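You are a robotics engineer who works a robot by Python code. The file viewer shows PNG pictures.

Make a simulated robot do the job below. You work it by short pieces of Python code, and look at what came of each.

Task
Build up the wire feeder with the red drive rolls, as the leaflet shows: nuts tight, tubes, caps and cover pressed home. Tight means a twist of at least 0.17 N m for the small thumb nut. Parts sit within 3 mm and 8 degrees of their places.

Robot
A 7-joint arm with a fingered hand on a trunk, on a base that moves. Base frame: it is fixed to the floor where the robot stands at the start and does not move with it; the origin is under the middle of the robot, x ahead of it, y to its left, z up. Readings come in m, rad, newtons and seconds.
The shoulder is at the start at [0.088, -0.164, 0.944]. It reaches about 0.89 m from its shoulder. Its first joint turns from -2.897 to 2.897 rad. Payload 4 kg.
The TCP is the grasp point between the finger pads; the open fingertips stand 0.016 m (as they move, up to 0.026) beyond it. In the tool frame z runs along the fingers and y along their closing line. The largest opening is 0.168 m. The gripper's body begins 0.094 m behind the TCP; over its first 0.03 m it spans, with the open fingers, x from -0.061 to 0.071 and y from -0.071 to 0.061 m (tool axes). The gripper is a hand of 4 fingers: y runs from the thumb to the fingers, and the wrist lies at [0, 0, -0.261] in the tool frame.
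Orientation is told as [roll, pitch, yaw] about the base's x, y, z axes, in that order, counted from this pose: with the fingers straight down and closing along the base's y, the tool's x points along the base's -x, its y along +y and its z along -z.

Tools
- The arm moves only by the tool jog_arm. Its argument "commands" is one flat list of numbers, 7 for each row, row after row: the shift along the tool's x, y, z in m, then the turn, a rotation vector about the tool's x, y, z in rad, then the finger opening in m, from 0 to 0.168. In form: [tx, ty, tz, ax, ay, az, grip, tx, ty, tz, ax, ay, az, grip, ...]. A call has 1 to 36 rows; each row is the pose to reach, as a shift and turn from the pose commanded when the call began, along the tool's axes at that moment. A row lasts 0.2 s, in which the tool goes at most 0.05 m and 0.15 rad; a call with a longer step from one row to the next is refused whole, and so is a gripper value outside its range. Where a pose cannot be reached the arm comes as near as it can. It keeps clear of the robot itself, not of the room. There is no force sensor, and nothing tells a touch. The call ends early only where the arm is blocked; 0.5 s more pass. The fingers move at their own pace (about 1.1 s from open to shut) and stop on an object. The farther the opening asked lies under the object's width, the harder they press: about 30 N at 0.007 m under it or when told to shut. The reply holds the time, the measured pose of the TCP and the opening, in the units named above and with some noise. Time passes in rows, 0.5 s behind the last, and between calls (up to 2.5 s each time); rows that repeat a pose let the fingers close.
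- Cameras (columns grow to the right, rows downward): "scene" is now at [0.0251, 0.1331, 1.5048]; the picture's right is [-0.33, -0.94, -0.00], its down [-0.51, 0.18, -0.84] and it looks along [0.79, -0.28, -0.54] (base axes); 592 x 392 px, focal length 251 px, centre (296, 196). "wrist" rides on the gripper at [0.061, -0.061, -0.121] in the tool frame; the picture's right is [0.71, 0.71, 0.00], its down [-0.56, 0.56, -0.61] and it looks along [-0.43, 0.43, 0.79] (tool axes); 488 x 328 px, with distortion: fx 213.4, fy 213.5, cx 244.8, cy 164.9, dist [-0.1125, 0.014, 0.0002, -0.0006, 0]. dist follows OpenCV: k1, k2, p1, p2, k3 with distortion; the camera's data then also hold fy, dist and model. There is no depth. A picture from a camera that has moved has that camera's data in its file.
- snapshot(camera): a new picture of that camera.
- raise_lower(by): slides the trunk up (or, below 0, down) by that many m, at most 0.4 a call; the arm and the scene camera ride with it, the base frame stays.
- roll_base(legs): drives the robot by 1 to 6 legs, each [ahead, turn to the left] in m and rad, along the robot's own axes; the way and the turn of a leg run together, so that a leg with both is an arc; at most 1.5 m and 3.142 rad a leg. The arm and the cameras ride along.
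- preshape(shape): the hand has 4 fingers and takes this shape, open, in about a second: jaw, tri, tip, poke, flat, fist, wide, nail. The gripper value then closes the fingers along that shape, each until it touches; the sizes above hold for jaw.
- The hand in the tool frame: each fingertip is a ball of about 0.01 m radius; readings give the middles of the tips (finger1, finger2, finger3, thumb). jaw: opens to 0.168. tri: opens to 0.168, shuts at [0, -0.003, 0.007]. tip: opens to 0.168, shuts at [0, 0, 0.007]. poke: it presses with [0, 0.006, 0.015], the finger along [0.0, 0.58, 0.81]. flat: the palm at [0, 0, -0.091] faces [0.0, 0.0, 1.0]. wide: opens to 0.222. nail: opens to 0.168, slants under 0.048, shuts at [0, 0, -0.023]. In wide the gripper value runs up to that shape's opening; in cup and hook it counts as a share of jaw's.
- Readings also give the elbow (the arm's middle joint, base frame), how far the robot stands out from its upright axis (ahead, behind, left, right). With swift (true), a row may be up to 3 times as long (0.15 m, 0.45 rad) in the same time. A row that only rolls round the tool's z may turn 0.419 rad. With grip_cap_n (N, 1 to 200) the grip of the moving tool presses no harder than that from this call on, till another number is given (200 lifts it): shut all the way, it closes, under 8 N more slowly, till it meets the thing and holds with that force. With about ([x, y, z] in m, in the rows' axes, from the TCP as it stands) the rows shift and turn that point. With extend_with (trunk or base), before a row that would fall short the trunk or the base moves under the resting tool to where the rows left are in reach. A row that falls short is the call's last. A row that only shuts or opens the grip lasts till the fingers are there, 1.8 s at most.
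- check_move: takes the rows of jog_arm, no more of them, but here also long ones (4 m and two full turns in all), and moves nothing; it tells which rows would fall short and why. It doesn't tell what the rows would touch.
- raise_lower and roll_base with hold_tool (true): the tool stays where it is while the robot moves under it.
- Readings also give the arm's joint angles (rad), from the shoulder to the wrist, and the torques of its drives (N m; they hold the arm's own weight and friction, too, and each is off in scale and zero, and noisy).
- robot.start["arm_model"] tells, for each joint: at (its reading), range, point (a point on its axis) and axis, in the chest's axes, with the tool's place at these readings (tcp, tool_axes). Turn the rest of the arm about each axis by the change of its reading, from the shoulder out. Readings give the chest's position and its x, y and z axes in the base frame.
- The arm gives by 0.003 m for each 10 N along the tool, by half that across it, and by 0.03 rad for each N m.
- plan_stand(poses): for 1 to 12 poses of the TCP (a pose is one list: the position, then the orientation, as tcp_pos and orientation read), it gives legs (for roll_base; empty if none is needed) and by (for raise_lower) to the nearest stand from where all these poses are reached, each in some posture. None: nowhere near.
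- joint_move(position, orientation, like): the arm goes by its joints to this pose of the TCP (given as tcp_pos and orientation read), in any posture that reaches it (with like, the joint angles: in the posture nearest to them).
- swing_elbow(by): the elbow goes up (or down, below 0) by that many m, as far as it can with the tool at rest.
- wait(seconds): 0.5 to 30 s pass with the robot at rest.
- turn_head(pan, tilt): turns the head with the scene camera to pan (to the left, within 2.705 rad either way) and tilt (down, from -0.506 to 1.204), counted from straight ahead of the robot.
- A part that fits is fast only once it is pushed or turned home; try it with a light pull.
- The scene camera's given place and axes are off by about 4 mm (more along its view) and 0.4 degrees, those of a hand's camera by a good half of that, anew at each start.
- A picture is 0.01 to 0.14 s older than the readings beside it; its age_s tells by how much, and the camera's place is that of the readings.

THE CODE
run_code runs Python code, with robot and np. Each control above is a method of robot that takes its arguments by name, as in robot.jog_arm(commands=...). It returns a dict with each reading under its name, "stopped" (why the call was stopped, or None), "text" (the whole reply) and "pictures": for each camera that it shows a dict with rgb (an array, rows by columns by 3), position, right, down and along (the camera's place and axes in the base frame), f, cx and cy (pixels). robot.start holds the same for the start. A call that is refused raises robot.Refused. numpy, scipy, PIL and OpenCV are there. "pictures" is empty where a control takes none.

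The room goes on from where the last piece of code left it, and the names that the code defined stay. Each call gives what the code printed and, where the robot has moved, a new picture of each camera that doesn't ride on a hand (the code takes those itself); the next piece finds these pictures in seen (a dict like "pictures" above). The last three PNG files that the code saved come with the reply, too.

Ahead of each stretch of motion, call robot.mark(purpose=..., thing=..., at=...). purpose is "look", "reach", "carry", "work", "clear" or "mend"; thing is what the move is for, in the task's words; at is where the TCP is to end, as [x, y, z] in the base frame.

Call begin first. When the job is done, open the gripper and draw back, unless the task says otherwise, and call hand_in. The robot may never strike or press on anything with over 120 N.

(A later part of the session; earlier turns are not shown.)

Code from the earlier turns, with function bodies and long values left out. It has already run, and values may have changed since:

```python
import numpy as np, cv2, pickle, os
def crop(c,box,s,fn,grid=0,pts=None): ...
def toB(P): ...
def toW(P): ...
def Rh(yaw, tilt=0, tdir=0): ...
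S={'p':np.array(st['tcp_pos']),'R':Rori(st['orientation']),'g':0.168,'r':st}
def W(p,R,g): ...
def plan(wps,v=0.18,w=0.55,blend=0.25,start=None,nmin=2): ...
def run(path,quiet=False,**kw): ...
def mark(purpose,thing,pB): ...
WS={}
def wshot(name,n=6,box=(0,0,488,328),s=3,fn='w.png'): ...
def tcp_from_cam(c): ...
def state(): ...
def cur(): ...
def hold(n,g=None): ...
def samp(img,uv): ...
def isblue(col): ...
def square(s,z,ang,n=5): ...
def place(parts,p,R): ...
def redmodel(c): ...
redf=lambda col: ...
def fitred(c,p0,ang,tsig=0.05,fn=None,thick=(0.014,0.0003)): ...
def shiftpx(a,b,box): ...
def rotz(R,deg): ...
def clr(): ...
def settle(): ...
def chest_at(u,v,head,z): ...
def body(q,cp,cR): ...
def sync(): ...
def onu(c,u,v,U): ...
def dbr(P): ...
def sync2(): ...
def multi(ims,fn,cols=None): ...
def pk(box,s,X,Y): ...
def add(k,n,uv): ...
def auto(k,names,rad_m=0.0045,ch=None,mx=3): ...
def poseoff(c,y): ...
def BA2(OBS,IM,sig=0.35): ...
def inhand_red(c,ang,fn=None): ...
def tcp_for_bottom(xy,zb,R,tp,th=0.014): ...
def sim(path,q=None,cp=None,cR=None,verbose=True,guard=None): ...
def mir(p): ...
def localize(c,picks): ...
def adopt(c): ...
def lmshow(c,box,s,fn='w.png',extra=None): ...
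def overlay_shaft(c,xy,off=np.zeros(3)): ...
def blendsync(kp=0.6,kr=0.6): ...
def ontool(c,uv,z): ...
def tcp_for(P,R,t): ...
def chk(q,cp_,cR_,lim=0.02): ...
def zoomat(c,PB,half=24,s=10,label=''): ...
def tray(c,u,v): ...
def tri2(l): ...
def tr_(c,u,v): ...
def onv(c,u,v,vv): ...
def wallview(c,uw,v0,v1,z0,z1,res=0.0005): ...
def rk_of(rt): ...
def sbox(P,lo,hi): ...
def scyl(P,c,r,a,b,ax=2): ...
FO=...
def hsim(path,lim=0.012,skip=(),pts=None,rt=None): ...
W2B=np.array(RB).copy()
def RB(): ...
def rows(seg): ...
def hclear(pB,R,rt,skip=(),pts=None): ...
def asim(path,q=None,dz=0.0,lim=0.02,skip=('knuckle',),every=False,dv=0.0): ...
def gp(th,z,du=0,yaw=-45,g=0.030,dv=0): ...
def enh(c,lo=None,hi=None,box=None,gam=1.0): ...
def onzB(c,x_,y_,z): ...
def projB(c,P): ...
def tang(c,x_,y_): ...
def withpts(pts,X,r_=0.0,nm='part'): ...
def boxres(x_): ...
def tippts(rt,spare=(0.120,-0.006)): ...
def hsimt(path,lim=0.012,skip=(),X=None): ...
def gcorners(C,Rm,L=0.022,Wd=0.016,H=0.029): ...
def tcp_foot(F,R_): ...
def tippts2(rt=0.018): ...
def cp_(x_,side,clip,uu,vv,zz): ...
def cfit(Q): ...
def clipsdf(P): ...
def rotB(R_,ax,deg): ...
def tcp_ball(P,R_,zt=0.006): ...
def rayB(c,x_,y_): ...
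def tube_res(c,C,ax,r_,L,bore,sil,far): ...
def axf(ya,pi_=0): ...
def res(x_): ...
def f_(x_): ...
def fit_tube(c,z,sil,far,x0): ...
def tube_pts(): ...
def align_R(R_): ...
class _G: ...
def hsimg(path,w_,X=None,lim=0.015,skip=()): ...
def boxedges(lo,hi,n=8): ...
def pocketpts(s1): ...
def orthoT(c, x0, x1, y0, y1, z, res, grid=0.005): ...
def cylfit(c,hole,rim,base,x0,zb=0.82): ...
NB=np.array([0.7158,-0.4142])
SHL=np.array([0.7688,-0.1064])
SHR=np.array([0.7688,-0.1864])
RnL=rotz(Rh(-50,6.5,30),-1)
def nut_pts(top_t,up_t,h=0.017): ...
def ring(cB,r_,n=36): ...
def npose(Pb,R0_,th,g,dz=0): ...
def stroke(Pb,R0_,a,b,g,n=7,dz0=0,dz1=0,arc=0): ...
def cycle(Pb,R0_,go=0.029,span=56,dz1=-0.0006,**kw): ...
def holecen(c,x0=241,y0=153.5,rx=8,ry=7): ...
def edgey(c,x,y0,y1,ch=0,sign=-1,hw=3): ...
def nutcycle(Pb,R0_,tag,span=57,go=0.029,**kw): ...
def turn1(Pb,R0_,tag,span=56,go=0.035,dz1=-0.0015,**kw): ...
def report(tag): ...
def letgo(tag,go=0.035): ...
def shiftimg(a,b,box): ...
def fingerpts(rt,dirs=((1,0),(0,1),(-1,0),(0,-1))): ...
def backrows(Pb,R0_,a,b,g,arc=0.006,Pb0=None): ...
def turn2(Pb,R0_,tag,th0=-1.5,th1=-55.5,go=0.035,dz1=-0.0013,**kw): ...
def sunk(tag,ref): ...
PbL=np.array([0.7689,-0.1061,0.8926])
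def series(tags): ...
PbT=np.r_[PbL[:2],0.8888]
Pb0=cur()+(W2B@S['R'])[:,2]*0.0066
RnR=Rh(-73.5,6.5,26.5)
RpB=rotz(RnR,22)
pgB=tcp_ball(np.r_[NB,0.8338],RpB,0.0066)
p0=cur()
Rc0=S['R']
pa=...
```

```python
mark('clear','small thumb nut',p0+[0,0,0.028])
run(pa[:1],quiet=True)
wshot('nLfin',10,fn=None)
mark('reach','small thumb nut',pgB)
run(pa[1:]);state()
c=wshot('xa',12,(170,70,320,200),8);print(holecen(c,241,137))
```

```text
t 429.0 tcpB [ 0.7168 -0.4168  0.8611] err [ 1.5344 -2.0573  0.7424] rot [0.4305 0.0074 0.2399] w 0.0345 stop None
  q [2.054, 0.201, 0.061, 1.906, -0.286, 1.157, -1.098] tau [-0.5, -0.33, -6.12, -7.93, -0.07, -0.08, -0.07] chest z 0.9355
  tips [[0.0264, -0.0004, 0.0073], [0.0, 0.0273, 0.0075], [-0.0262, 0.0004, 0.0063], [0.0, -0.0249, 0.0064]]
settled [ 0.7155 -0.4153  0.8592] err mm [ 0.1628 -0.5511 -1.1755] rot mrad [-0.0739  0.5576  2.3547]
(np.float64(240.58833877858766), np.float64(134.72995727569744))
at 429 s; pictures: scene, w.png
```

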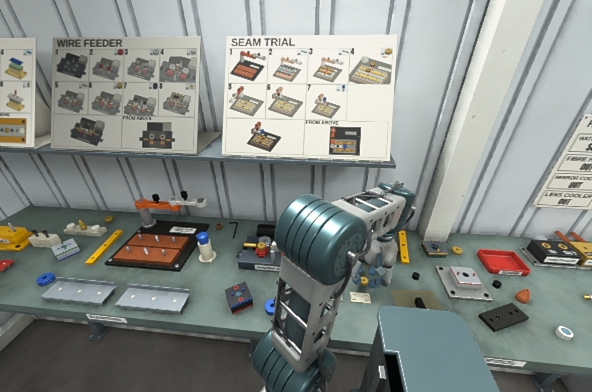

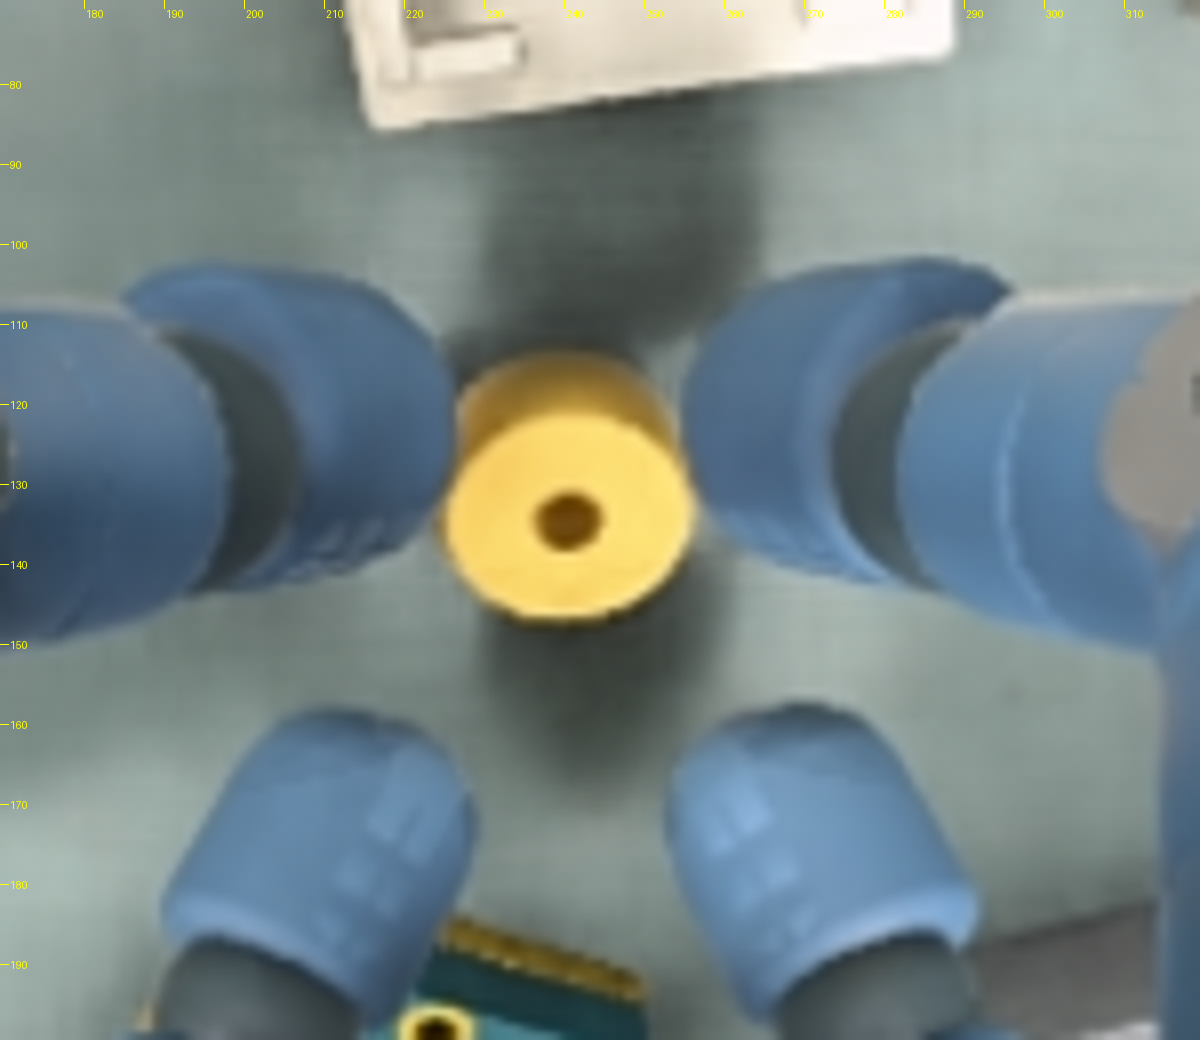

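```python
n_=onzB(c,240.6,134.7,0.837);print(n_)
pgB=tcp_ball(np.r_[0.5*(n_[:2]+NB)+[-0.0003,0.0004],0.8340],RpB,0.0066);print(pgB)
run(plan([W(pgB+[0,0,0.008],RpB,0.035),W(pgB,RpB,0.035)],v=0.06,blend=0.1));state()
c=wshot('xb',12,fn=None);h_=holecen(c);print(h_)
if abs(h_[0]-240.6)<2.5 and abs(h_[1]-152.5)<3:
    run([W(cur(),RpB,0),W(cur(),RpB,0)],grip_cap_n=12);state()
    c=wshot('xc',12,fn=None);print(holecen(c))
multi([crop(WS[k],(190,90,290,190),8,None,10) for k in list(WS)[-2:]],'a.png')
```

```text
[ 0.7148 -0.4136  0.837 ]
[ 0.7145 -0.414   0.8406]
t 430.0 tcpB [ 0.7153 -0.4148  0.8408] err [ 0.7889 -0.7604  0.2424] rot [-1.1332 -1.2396  0.2401] w 0.0345 stop None
  q [2.075, 0.155, 0.073, 1.96, -0.244, 1.089, -1.119] tau [-0.3, -0.03, -6.32, -7.87, -0.08, -0.05, -0.05] chest z 0.9353
  tips [[0.0264, -0.0004, 0.0073], [0.0, 0.0273, 0.0075], [-0.0262, 0.0004, 0.0063], [0.0, -0.0249, 0.0064]]
settled [ 0.7158 -0.4152  0.8401] err mm [ 1.3294 -1.1537 -0.4876] rot mrad [-1.1105  0.6831 -0.1325]
(np.float64(240.34384271447075), np.float64(150.32940537378295))
t 431.3 tcpB [ 0.7151 -0.4144  0.8406] err [ 0.6393 -0.339   0.0424] rot [-1.4384  2.3532 -0.7006] w 0.0205 stop None
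  q [2.073, 0.155, 0.072, 1.962, -0.244, 1.089, -1.119] tau [-0.08, -0.07, -6.21, -8.26, -0.17, 0.01, -0.05] chest z 0.9353
  tips [[0.019, -0.0008, 0.0059], [0.0, 0.0193, 0.0076], [-0.018, 0.0005, 0.0065], [-0.0001, -0.0193, 0.0055]]
settled [ 0.7156 -0.4148  0.8399] err mm [ 1.0702 -0.7385 -0.6961] rot mrad [-1.3078  0.7728 -0.0883]
(np.float64(240.88587111247767), np.float64(151.9005841959619))
at 431 s; pictures: scene, a.png
```

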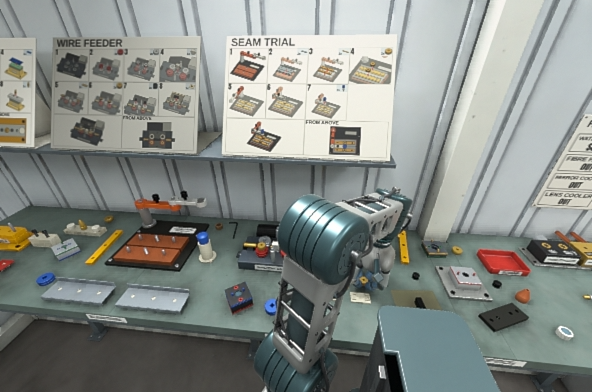

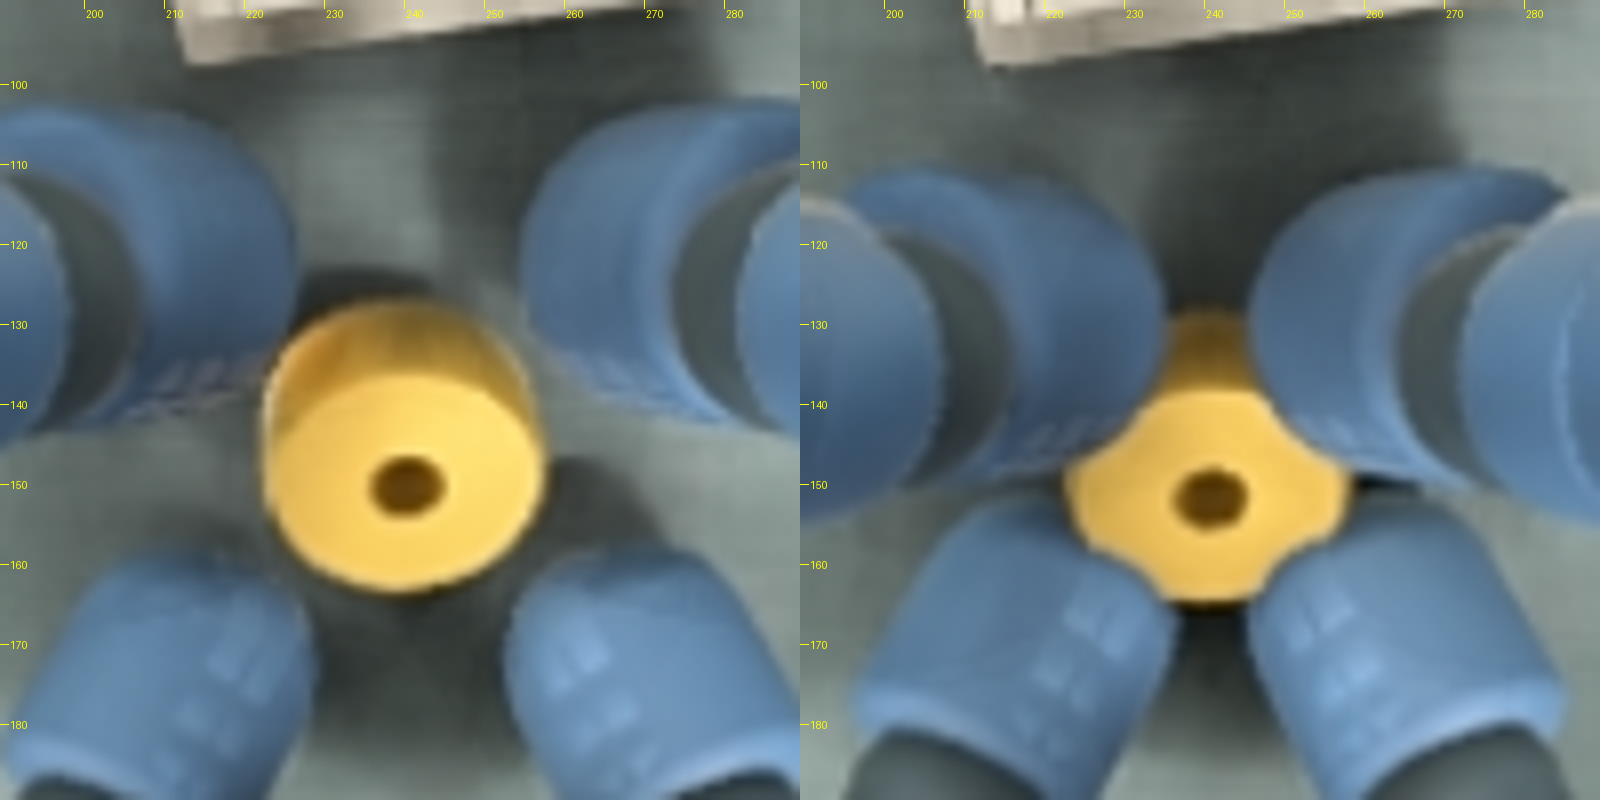

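```python
up_t=(W2B@RnR).T@np.array([0,0,1.])
nt_t=np.ravel(ontool(c,(240.9,151.9),0.0028));print(nt_t,nt_t+up_t*((0.0066-0.0028)/up_t[2]))
hR=np.r_[SHR,0.905]-(W2B@RnR)@nt_t;print(hR)
FO.pop('nutB',None)
pa=plan([W(cur()+[0.001,0.003,0.035],RpB,0),W((0.735,-0.32,0.915),rotz(RnR,10),0),W((0.762,-0.215,0.93),RnR,0),W(hR+[-0.0005,0,0.016],RnR,0),W(hR,RnR,0)],v=0.17,blend=0.22)
hsim(pa,0.012,(),withpts(fingerpts(0.0191),nut_pts(nt_t,up_t)),0.0191);asim(pa)
```

```text
[-0.0002  0.0003  0.0028] [-0.0003 -0.0001  0.0066]
[ 0.7682 -0.1864  0.9078]
{'bench': (0.0029, 'part', 0), 'postF': (0.0088, 'f0d0.4', 10), 'rFR': (0.0046, 'part', 10), 'tube2': (0.0085, 'f3d0.1', 0)}
n 11 q [ 1.59  0.12 -0.11  1.92 -0.19  1.23 -0.24] e 0.0 {'shelf/j6': (0.0126, 10), 'leaf/j6': (0.0126, 10), 'shelf/neck': (0.013, 9), 'leaf/neck': (0.0118, 9)}
at 431 s; pictures: none, as the robot has not moved
```

```python
mark('carry','small thumb nut',hR)
run(pa);state()
c=wshot('xd',16,fn=None);print(holecen(c))
lmshow(c,(100,0,460,250),4,'b.png')
Q=np.vstack([ring(np.r_[SHR,0.876],0.02,48),ring(np.r_[SHR,0.876],0.003,12),ring((0.8097,-0.1864,0.876),0.02,48)])
crop(enh(c,0,190,gam=0.8),(200,90,280,190),10,'a.png',10,projB(c,Q))
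```

```text
t 434.0 tcpB [ 0.7679 -0.1864  0.9079] err [-0.3197  0.0094  0.1455] rot [3.9507 1.9445 0.2336] w 0.0201 stop None
  q [1.597, 0.108, -0.103, 1.918, -0.206, 1.229, -0.232] tau [0.42, 0.11, -4.93, -8.69, -0.01, -0.2, -0.06] chest z 0.9353
  tips [[0.019, -0.0008, 0.0059], [0.0, 0.0193, 0.0076], [-0.018, 0.0005, 0.0065], [-0.0001, -0.0193, 0.0055]]
settled [ 0.7695 -0.1865  0.9081] err mm [ 1.2692 -0.0269  0.3144] rot mrad [ 5.6576  1.9546 -0.3412]
(np.float64(240.1313179026925), np.float64(151.66131317902693))
at 434 s; pictures: scene, b.png, a.png
```

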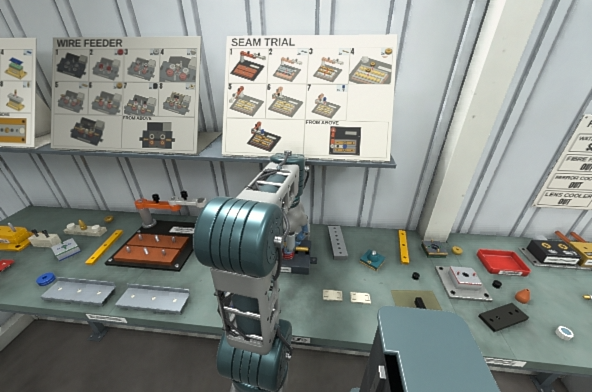

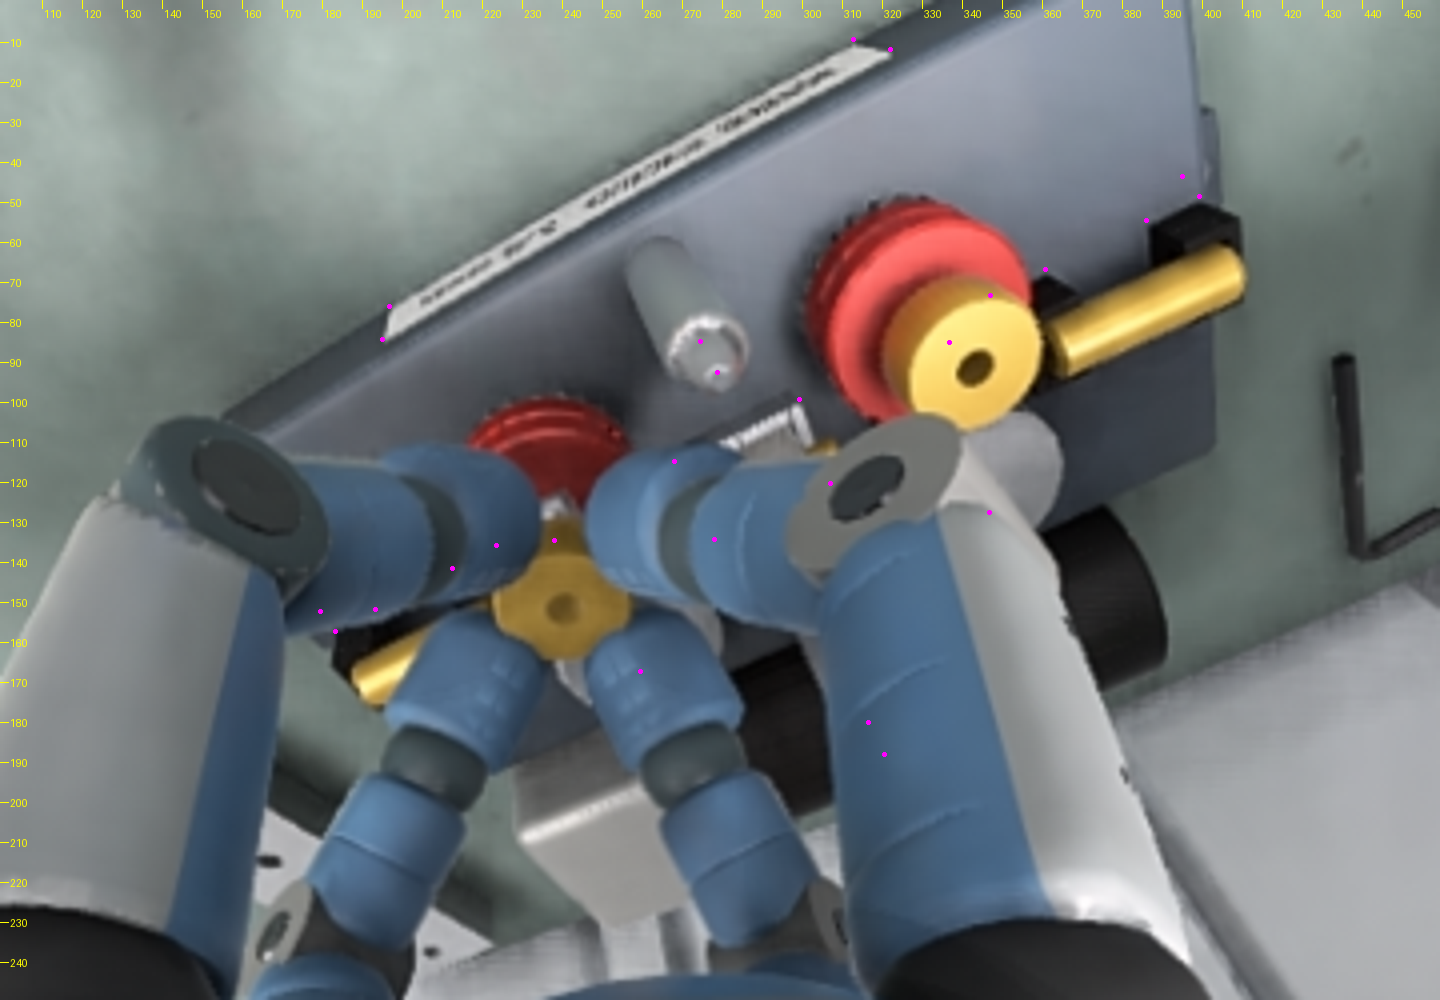

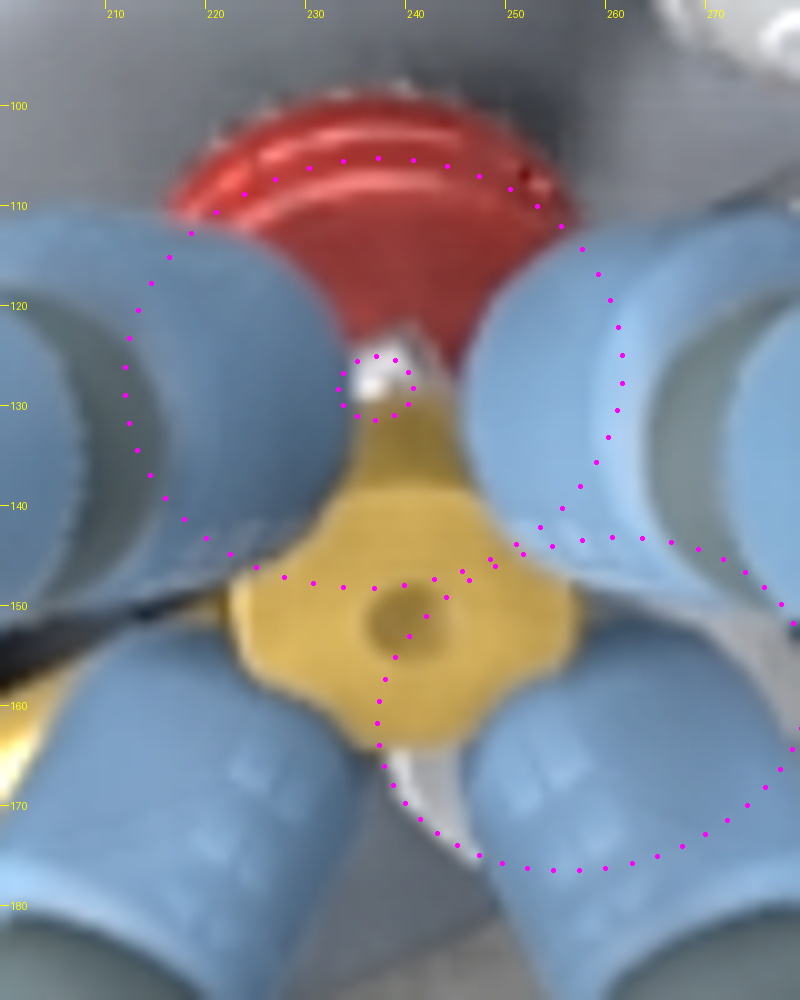

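```python
picks=dict(labLo=(312.8,10.3),labHi=(322.8,13.3),labLoR=(197.0,77.0),labHiR=(195.5,84.5),postF=(279.5,93.8),skFL=(299.8,100.5),co2=(400.3,49.5),co1=(386.8,55.8),ci2=(362.0,68.3))
cl_=localize(c,picks)
p_,R_=tcp_from_cam(cl_)
nt_t=np.ravel(ontool(c,(240.4,151.7),0.0028))
print('tcp',toB(p_),'cmd',cur(),'nut top',toB(p_+R_@nt_t),'nut bottom',toB(p_+R_@(nt_t-up_t*0.017)),'stud',SHR)
for z in (0.892,0.893,0.894):print('left nut',z,onzB(cl_,343.0,91.5,z)[:2]-SHL)
crop(enh(cl_,0,190,gam=0.8),(200,90,280,190),10,'a.png',10,projB(cl_,Q))
```

```text
offset [-0.6538  1.3293  0.7639 -0.3879  0.0548 -0.6754] res px [ 0.6 -0.   0.1 -0.3  0.1  0.  -0.1  0.8  0.   0.1 -0.  -0.  -0.2  0.1 -0.1  0.  -0.6 -0.3]
tcp [ 0.7689 -0.1864  0.9073] cmd [ 0.7682 -0.1864  0.9078] nut top [ 0.7692 -0.1866  0.9045] nut bottom [ 0.7692 -0.1865  0.8875] stud [ 0.7688 -0.1864]
left nut 0.892 [0.0013 0.0002]
left nut 0.893 [ 0.0006 -0.0001]
left nut 0.894 [-0.     -0.0004]
at 434 s; pictures: a.png
```

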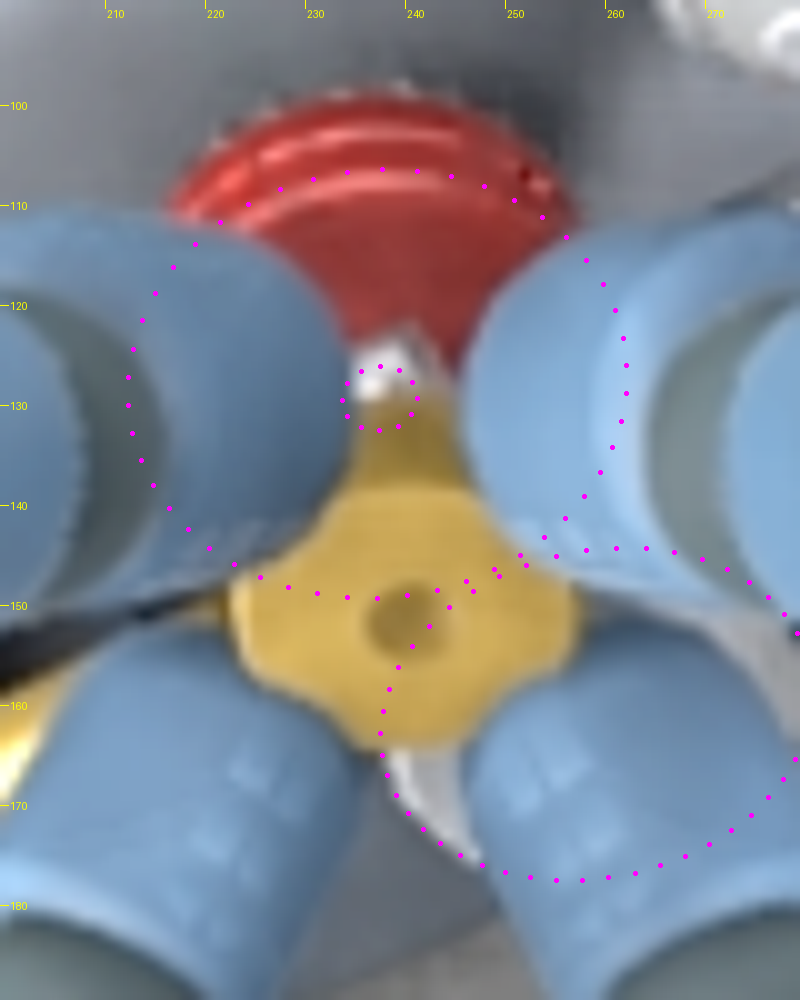

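```python
p1=cur()+np.array([-0.0002,0.0001,-0.0095])
mark('carry','small thumb nut',p1)
run([W(cur()+[-0.0002,0.0001,dz],RnR,0) for dz in (-0.002,-0.005,-0.0075,-0.0095)]);state()
c=wshot('xe',16,(190,90,290,190),9,'a.png');print(holecen(c))
```

```text
t 434.9 tcpB [ 0.7684 -0.1875  0.901 ] err [ 0.4529 -1.1687  2.7455] rot [-4.9609  0.3339  1.2476] w 0.0201 stop None
  q [1.59, 0.103, -0.103, 1.944, -0.166, 1.203, -0.26] tau [-0.78, -0.28, -4.41, -8.04, 0.0, 0.36, -0.05] chest z 0.9354
  tips [[0.019, -0.0008, 0.0059], [0.0, 0.0193, 0.0076], [-0.018, 0.0005, 0.0065], [-0.0001, -0.0193, 0.0055]]
settled [ 0.7683 -0.1876  0.8991] err mm [ 0.291  -1.2251  0.8375] rot mrad [-3.9339  0.9227  0.1652]
(np.float64(240.21702227985378), np.float64(151.6343864198986))
at 435 s; pictures: scene, a.png
```

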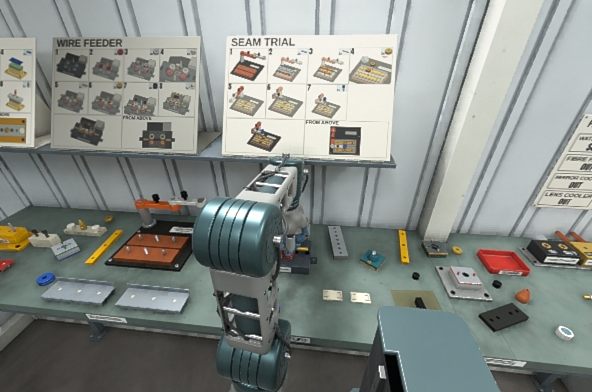

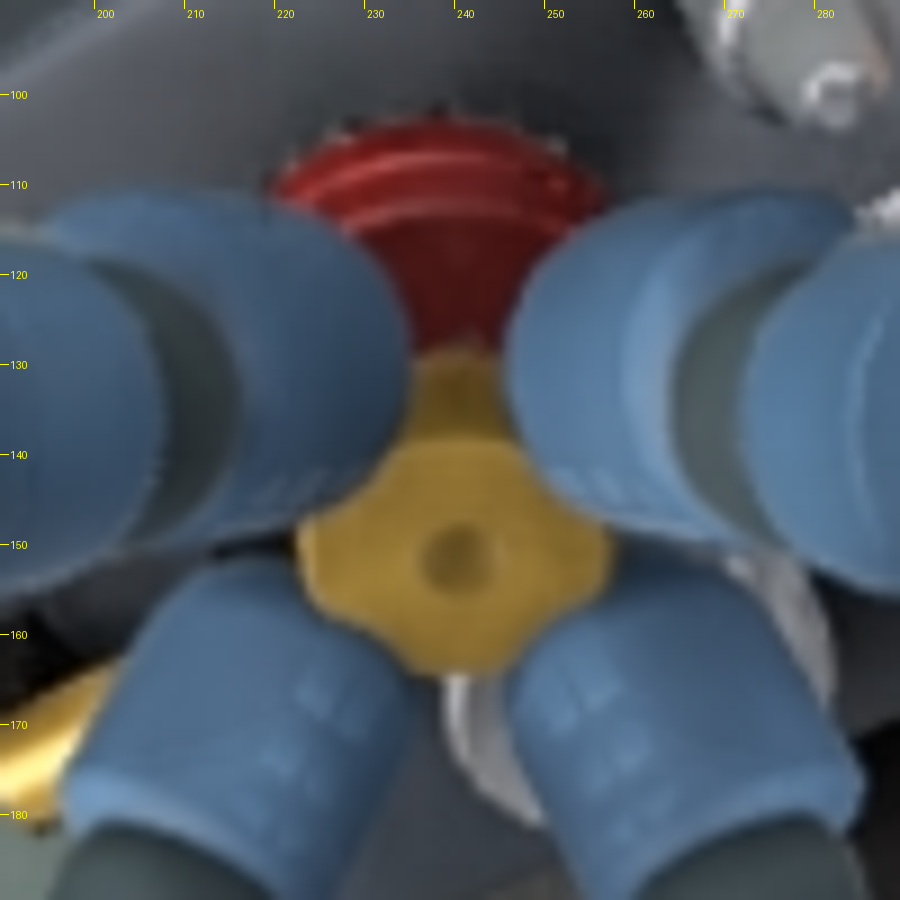

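```python
PbR=cur()+(W2B@RnR)[:,2]*0.0066+[0.0002,-0.0004,-0.0014];print(PbR)
pa=[npose(PbR,RnR,0,0)]+stroke(PbR,RnR,0,-54,0)
hsim(pa,0.006,('rFR',),rt=0.0191);asim(pa)
mark('work','small thumb nut',toB(pa[-1][0]))
run(pa);state();report('nR1')
crop(WS['nR1'],(120,20,400,240),5,'a.png',10)
```

```text
[ 0.7689 -0.1864  0.8903]
{'postF': (0.0027, 'f3d0.6', 7), 'guide': (0.0029, 'f0d0.0', 5)}
n 8 q [ 1.41  0.22 -0.1   1.95  0.12  1.19  0.47] e 0.0 {'shelf/j6': (0.0081, 7), 'leaf/j6': (0.0081, 7)}
t 436.8 tcpB [ 0.7696 -0.1856  0.9006] err [1.3846 0.428  3.7455] rot [ 3.7113 -0.6377  7.7324] w 0.0202 stop None
  q [1.4, 0.246, -0.094, 1.936, 0.106, 1.192, 0.464] tau [0.97, 1.0, -3.73, -7.15, 0.7, -0.12, 0.02] chest z 0.9354
  tips [[0.019, -0.0008, 0.0059], [0.0, 0.0193, 0.0076], [-0.0179, -0.0007, 0.0067], [-0.0001, -0.0193, 0.0055]]
settled [ 0.7694 -0.1863  0.8986] err mm [ 1.1727 -0.2331  1.7262] rot mrad [ 3.139  -1.3244  7.528 ]
nR1 t 436.8 hole [241.04 152.31] tau [0.97, 1.0, -3.73, -7.15, 0.7, -0.12, 0.02] w 0.0202 rotz 7.7 z 0.9006 None
at 437 s; pictures: scene, a.png
```

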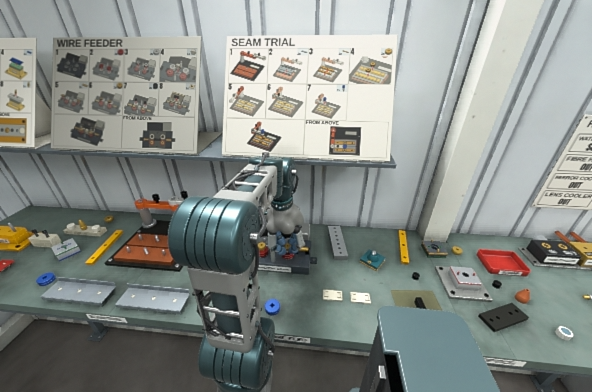

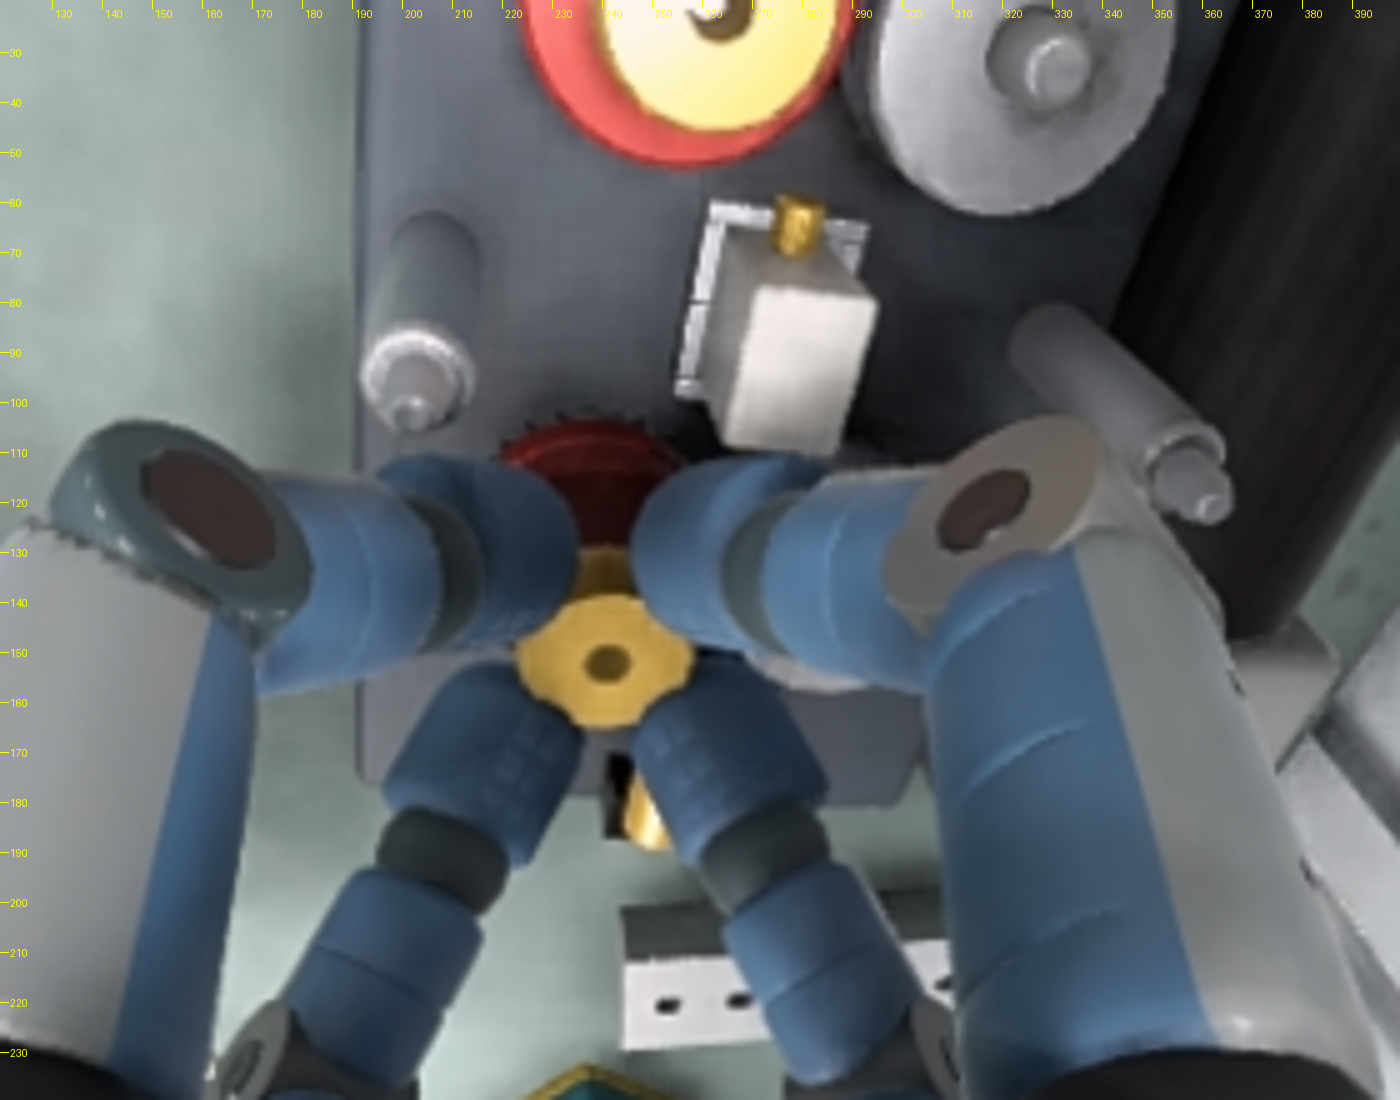

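```python
PbR=np.array([0.7691,-0.1864,0.8928])
r_=turn2(PbR,RnR,'nR2',th0=0,th1=-54)
crop(WS['nR2'],(190,90,290,190),8,'a.png',10)
Rs=Rh(-95,0,0);ft=np.array([0,0.0935,0.007])
def orb(ang,rad,z,cen=(0.7691,-0.1864),g=0.168):
    b=np.array([cen[0]+rad*np.cos(np.radians(ang)),cen[1]+rad*np.sin(np.radians(ang)),z])
    return W(b-(W2B@Rs)@ft,Rs,g)
FO['cube']=lambda P:scyl(P,(0.625,-0.075),0.047,0.82,0.862)
S0=dict(S)
o0=orb(-45,0.027,0.894);S.update(p=o0[0],R=Rs,g=0.168)
po=[orb(-45-30*i,0.019,0.894-0.0025*i/33) for i in range(1,34)]
hsim(po,0.02,(),rt=0.0935);S.update(S0);asim(plan([o0])+po)
```

```text
nR2 t 442.4 hole [241.26 152.9 ] tau [1.59, 1.0, -4.87, -9.1, 0.93, -0.35, 0.0] w 0.0198 rotz -1.3 z 0.9003 None
{'postF': (0.0142, 'f1d0.1', 5), 'rFR': (0.0059, 'f1d0.0', 32), 'rRR': (0.0068, 'f1d0.0', 22), 'guide': (0.004, 'f1d0.0', 31), 'clips': (0.0136, 'f1d0.0', 24), 'tubeR': (0.0107, 'f1d0.0', 23)}
n 42 q [ 1.44  0.19 -0.31  2.13 -0.    1.32  0.02] e 0.0 {'shelf/j6': (0.0082, 0), 'leaf/j6': (0.0082, 0)}
at 442 s; pictures: scene, a.png
```

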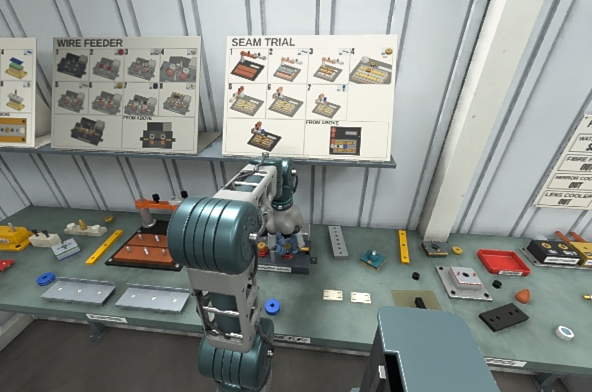

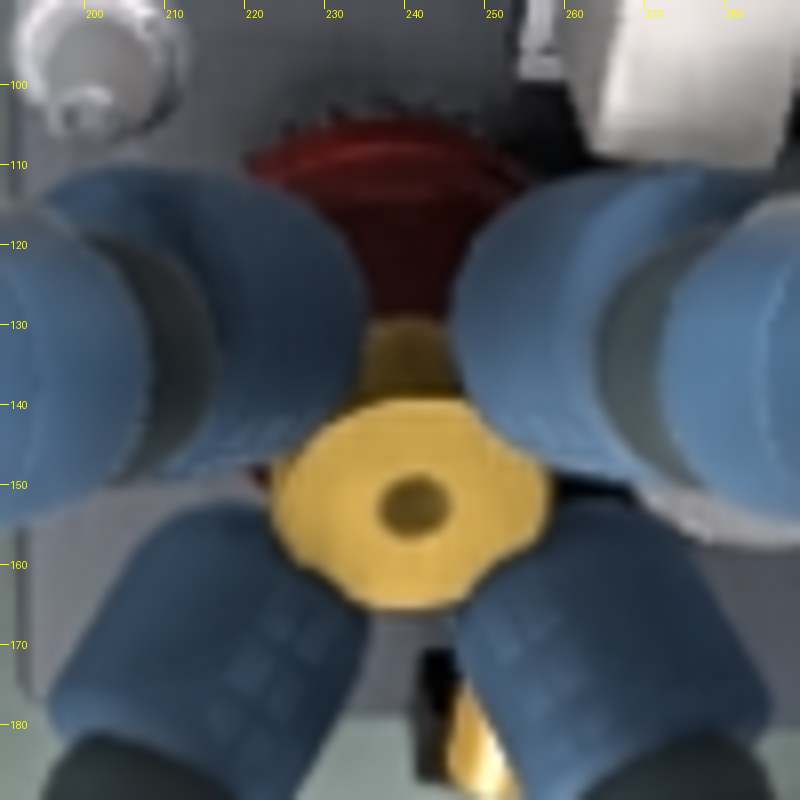

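```python
p0=cur();Rc0=S['R']
pa=[(S['p'],S['R'],0.035)]+plan([W(p0+[-0.001,0,0.034],Rc0,0.035),W(toB(o0[0])+[0,0,0.034],Rs,0.168),W(toB(o0[0])+[0,0,0.015],Rs,0.168),o0],v=0.12,blend=0.2,start=(S['p'],S['R'],0.035))
FO['nutR']=lambda P:scyl(P,SHR,0.012,0.876,0.897)
hsim(pa[1:],0.012,('rFR',));asim(pa)
for w_ in pa: print(toB(w_[0]),round(w_[2],3))
```

```text
{'postF': (0.0014, 'f3d0.4', 0), 'rRR': (0.0104, 'f1d0.0', 10), 'guide': (0.0008, 'f0d0.0', 0), 'tubeR': (0.0097, 'f1d0.0', 10), 'nutR': (0.0048, 'f3d0.0', 0)}
n 12 q [ 1.52  0.19 -0.29  2.1  -0.    1.32 -0.06] e 0.0 {'shelf/j6': (0.0075, 1), 'leaf/j6': (0.0075, 0), 'shelf/neck': (0.0111, 2), 'leaf/neck': (0.011, 2)}
[ 0.7684 -0.1861  0.8981] 0.035
[ 0.7683 -0.1861  0.9012] 0.035
[ 0.7677 -0.1861  0.917 ] 0.035
[ 0.7621 -0.1869  0.9309] 0.045
[ 0.7505 -0.1887  0.9327] 0.066
[ 0.7374 -0.1907  0.9333] 0.09
[ 0.725  -0.1927  0.9338] 0.113
[ 0.7119 -0.1947  0.9343] 0.137
[ 0.7003 -0.1965  0.9334] 0.158
[ 0.6952 -0.1973  0.9197] 0.168
[ 0.695  -0.1973  0.904 ] 0.168
[ 0.695  -0.1973  0.901 ] 0.168
at 442 s; pictures: none, as the robot has not moved
```

```python
pa=[(S['p'],S['R'],0.035)]+plan([W(p0+[-0.001,0,0.034],Rc0,0.035),W(toB(o0[0])+[0,0,0.034],Rs,0.168),W(toB(o0[0])+[0,0,0.016],Rs,0.168)],v=0.12,blend=0.2,start=(S['p'],S['R'],0.035))
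mark('reach','small thumb nut',toB(o0[0]))
run(pa);state()
c=wshot('xf',16,fn=None)
lmshow(c,(170,60,370,245),7,'b.png',toW(np.vstack([ring(np.r_[SHR,0.897],0.012,24)])))
```

```text
t 445.7 tcpB [ 0.6955 -0.1959  0.9178] err [0.4323 1.4918 0.8   ] rot [-3.2506 -2.7264 -0.4327] w 0.167 stop None
  q [1.529, 0.171, -0.288, 2.054, 0.005, 1.374, -0.054] tau [0.12, 0.13, -3.13, -8.94, 0.14, 0.15, 0.0] chest z 0.937
  tips [[0.093, -0.001, 0.0053], [-0.0004, 0.0932, 0.0059], [-0.0946, 0.0003, 0.0069], [0.0, -0.0944, 0.0073]]
settled [ 0.6962 -0.1963  0.9164] err mm [ 1.1741  1.0665 -0.5508] rot mrad [-1.7731 -2.4112 -0.3651]
at 446 s; pictures: scene, b.png
```

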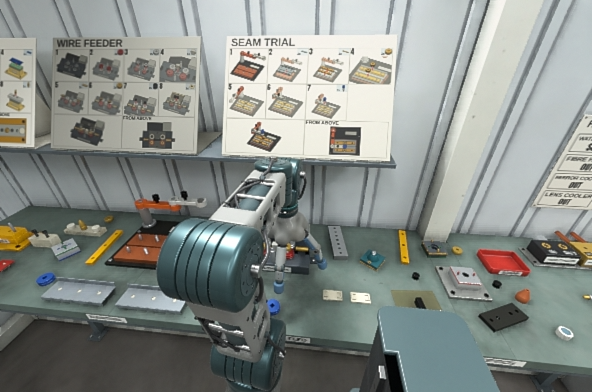

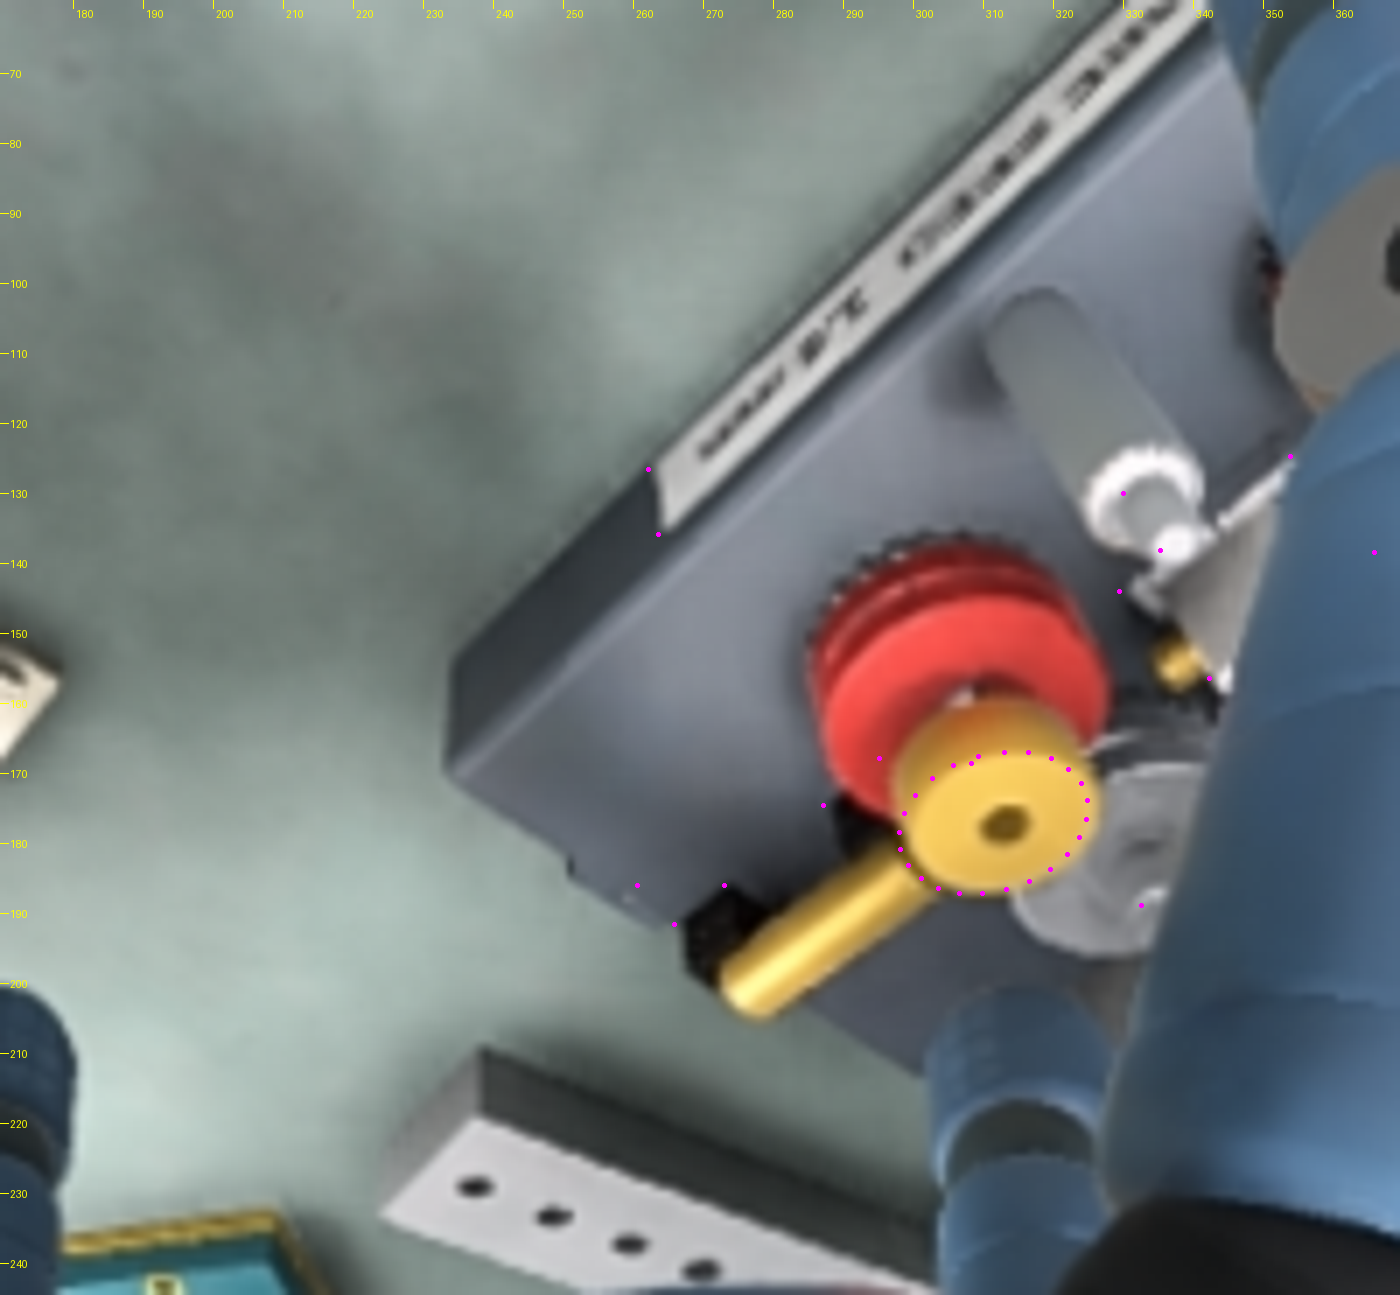

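```python
po=[orb(-45,0.027,0.902),orb(-48,0.0265,0.8945),orb(-62,0.023,0.894),orb(-85,0.0195,0.894)]
po+=[orb(-85-1010*i/30,0.0193,0.894-0.0027*i/30) for i in range(1,31)]+[orb(-1120,0.0255,0.8915)]
mark('work','small thumb nut',toB(po[-1][0]))
run(po);state()
c=wshot('xg',16,fn=None)
lmshow(c,(200,80,370,245),8,'b.png',toW(np.vstack([ring(np.r_[SHR,0.893],0.012,24)])))
```

```text
t 453.0 tcpB [ 0.6961 -0.1941  0.8982] err [ 0.607   0.5286 -0.3   ] rot [-1.2612 -2.8999 -2.4357] w 0.1675 stop None
  q [1.508, 0.199, -0.281, 2.11, 0.0, 1.311, -0.054] tau [-0.48, -0.07, -3.41, -8.48, 0.1, 0.08, -0.05] chest z 0.9363
  tips [[0.093, -0.001, 0.0053], [0.0009, 0.0943, 0.0065], [-0.0946, 0.0003, 0.0069], [0.0, -0.0944, 0.0073]]
settled [ 0.6964 -0.1948  0.8988] err mm [ 0.9097 -0.1683  0.2625] rot mrad [ 0.4316 -3.4634 -2.0196]
at 453 s; pictures: scene, b.png
```

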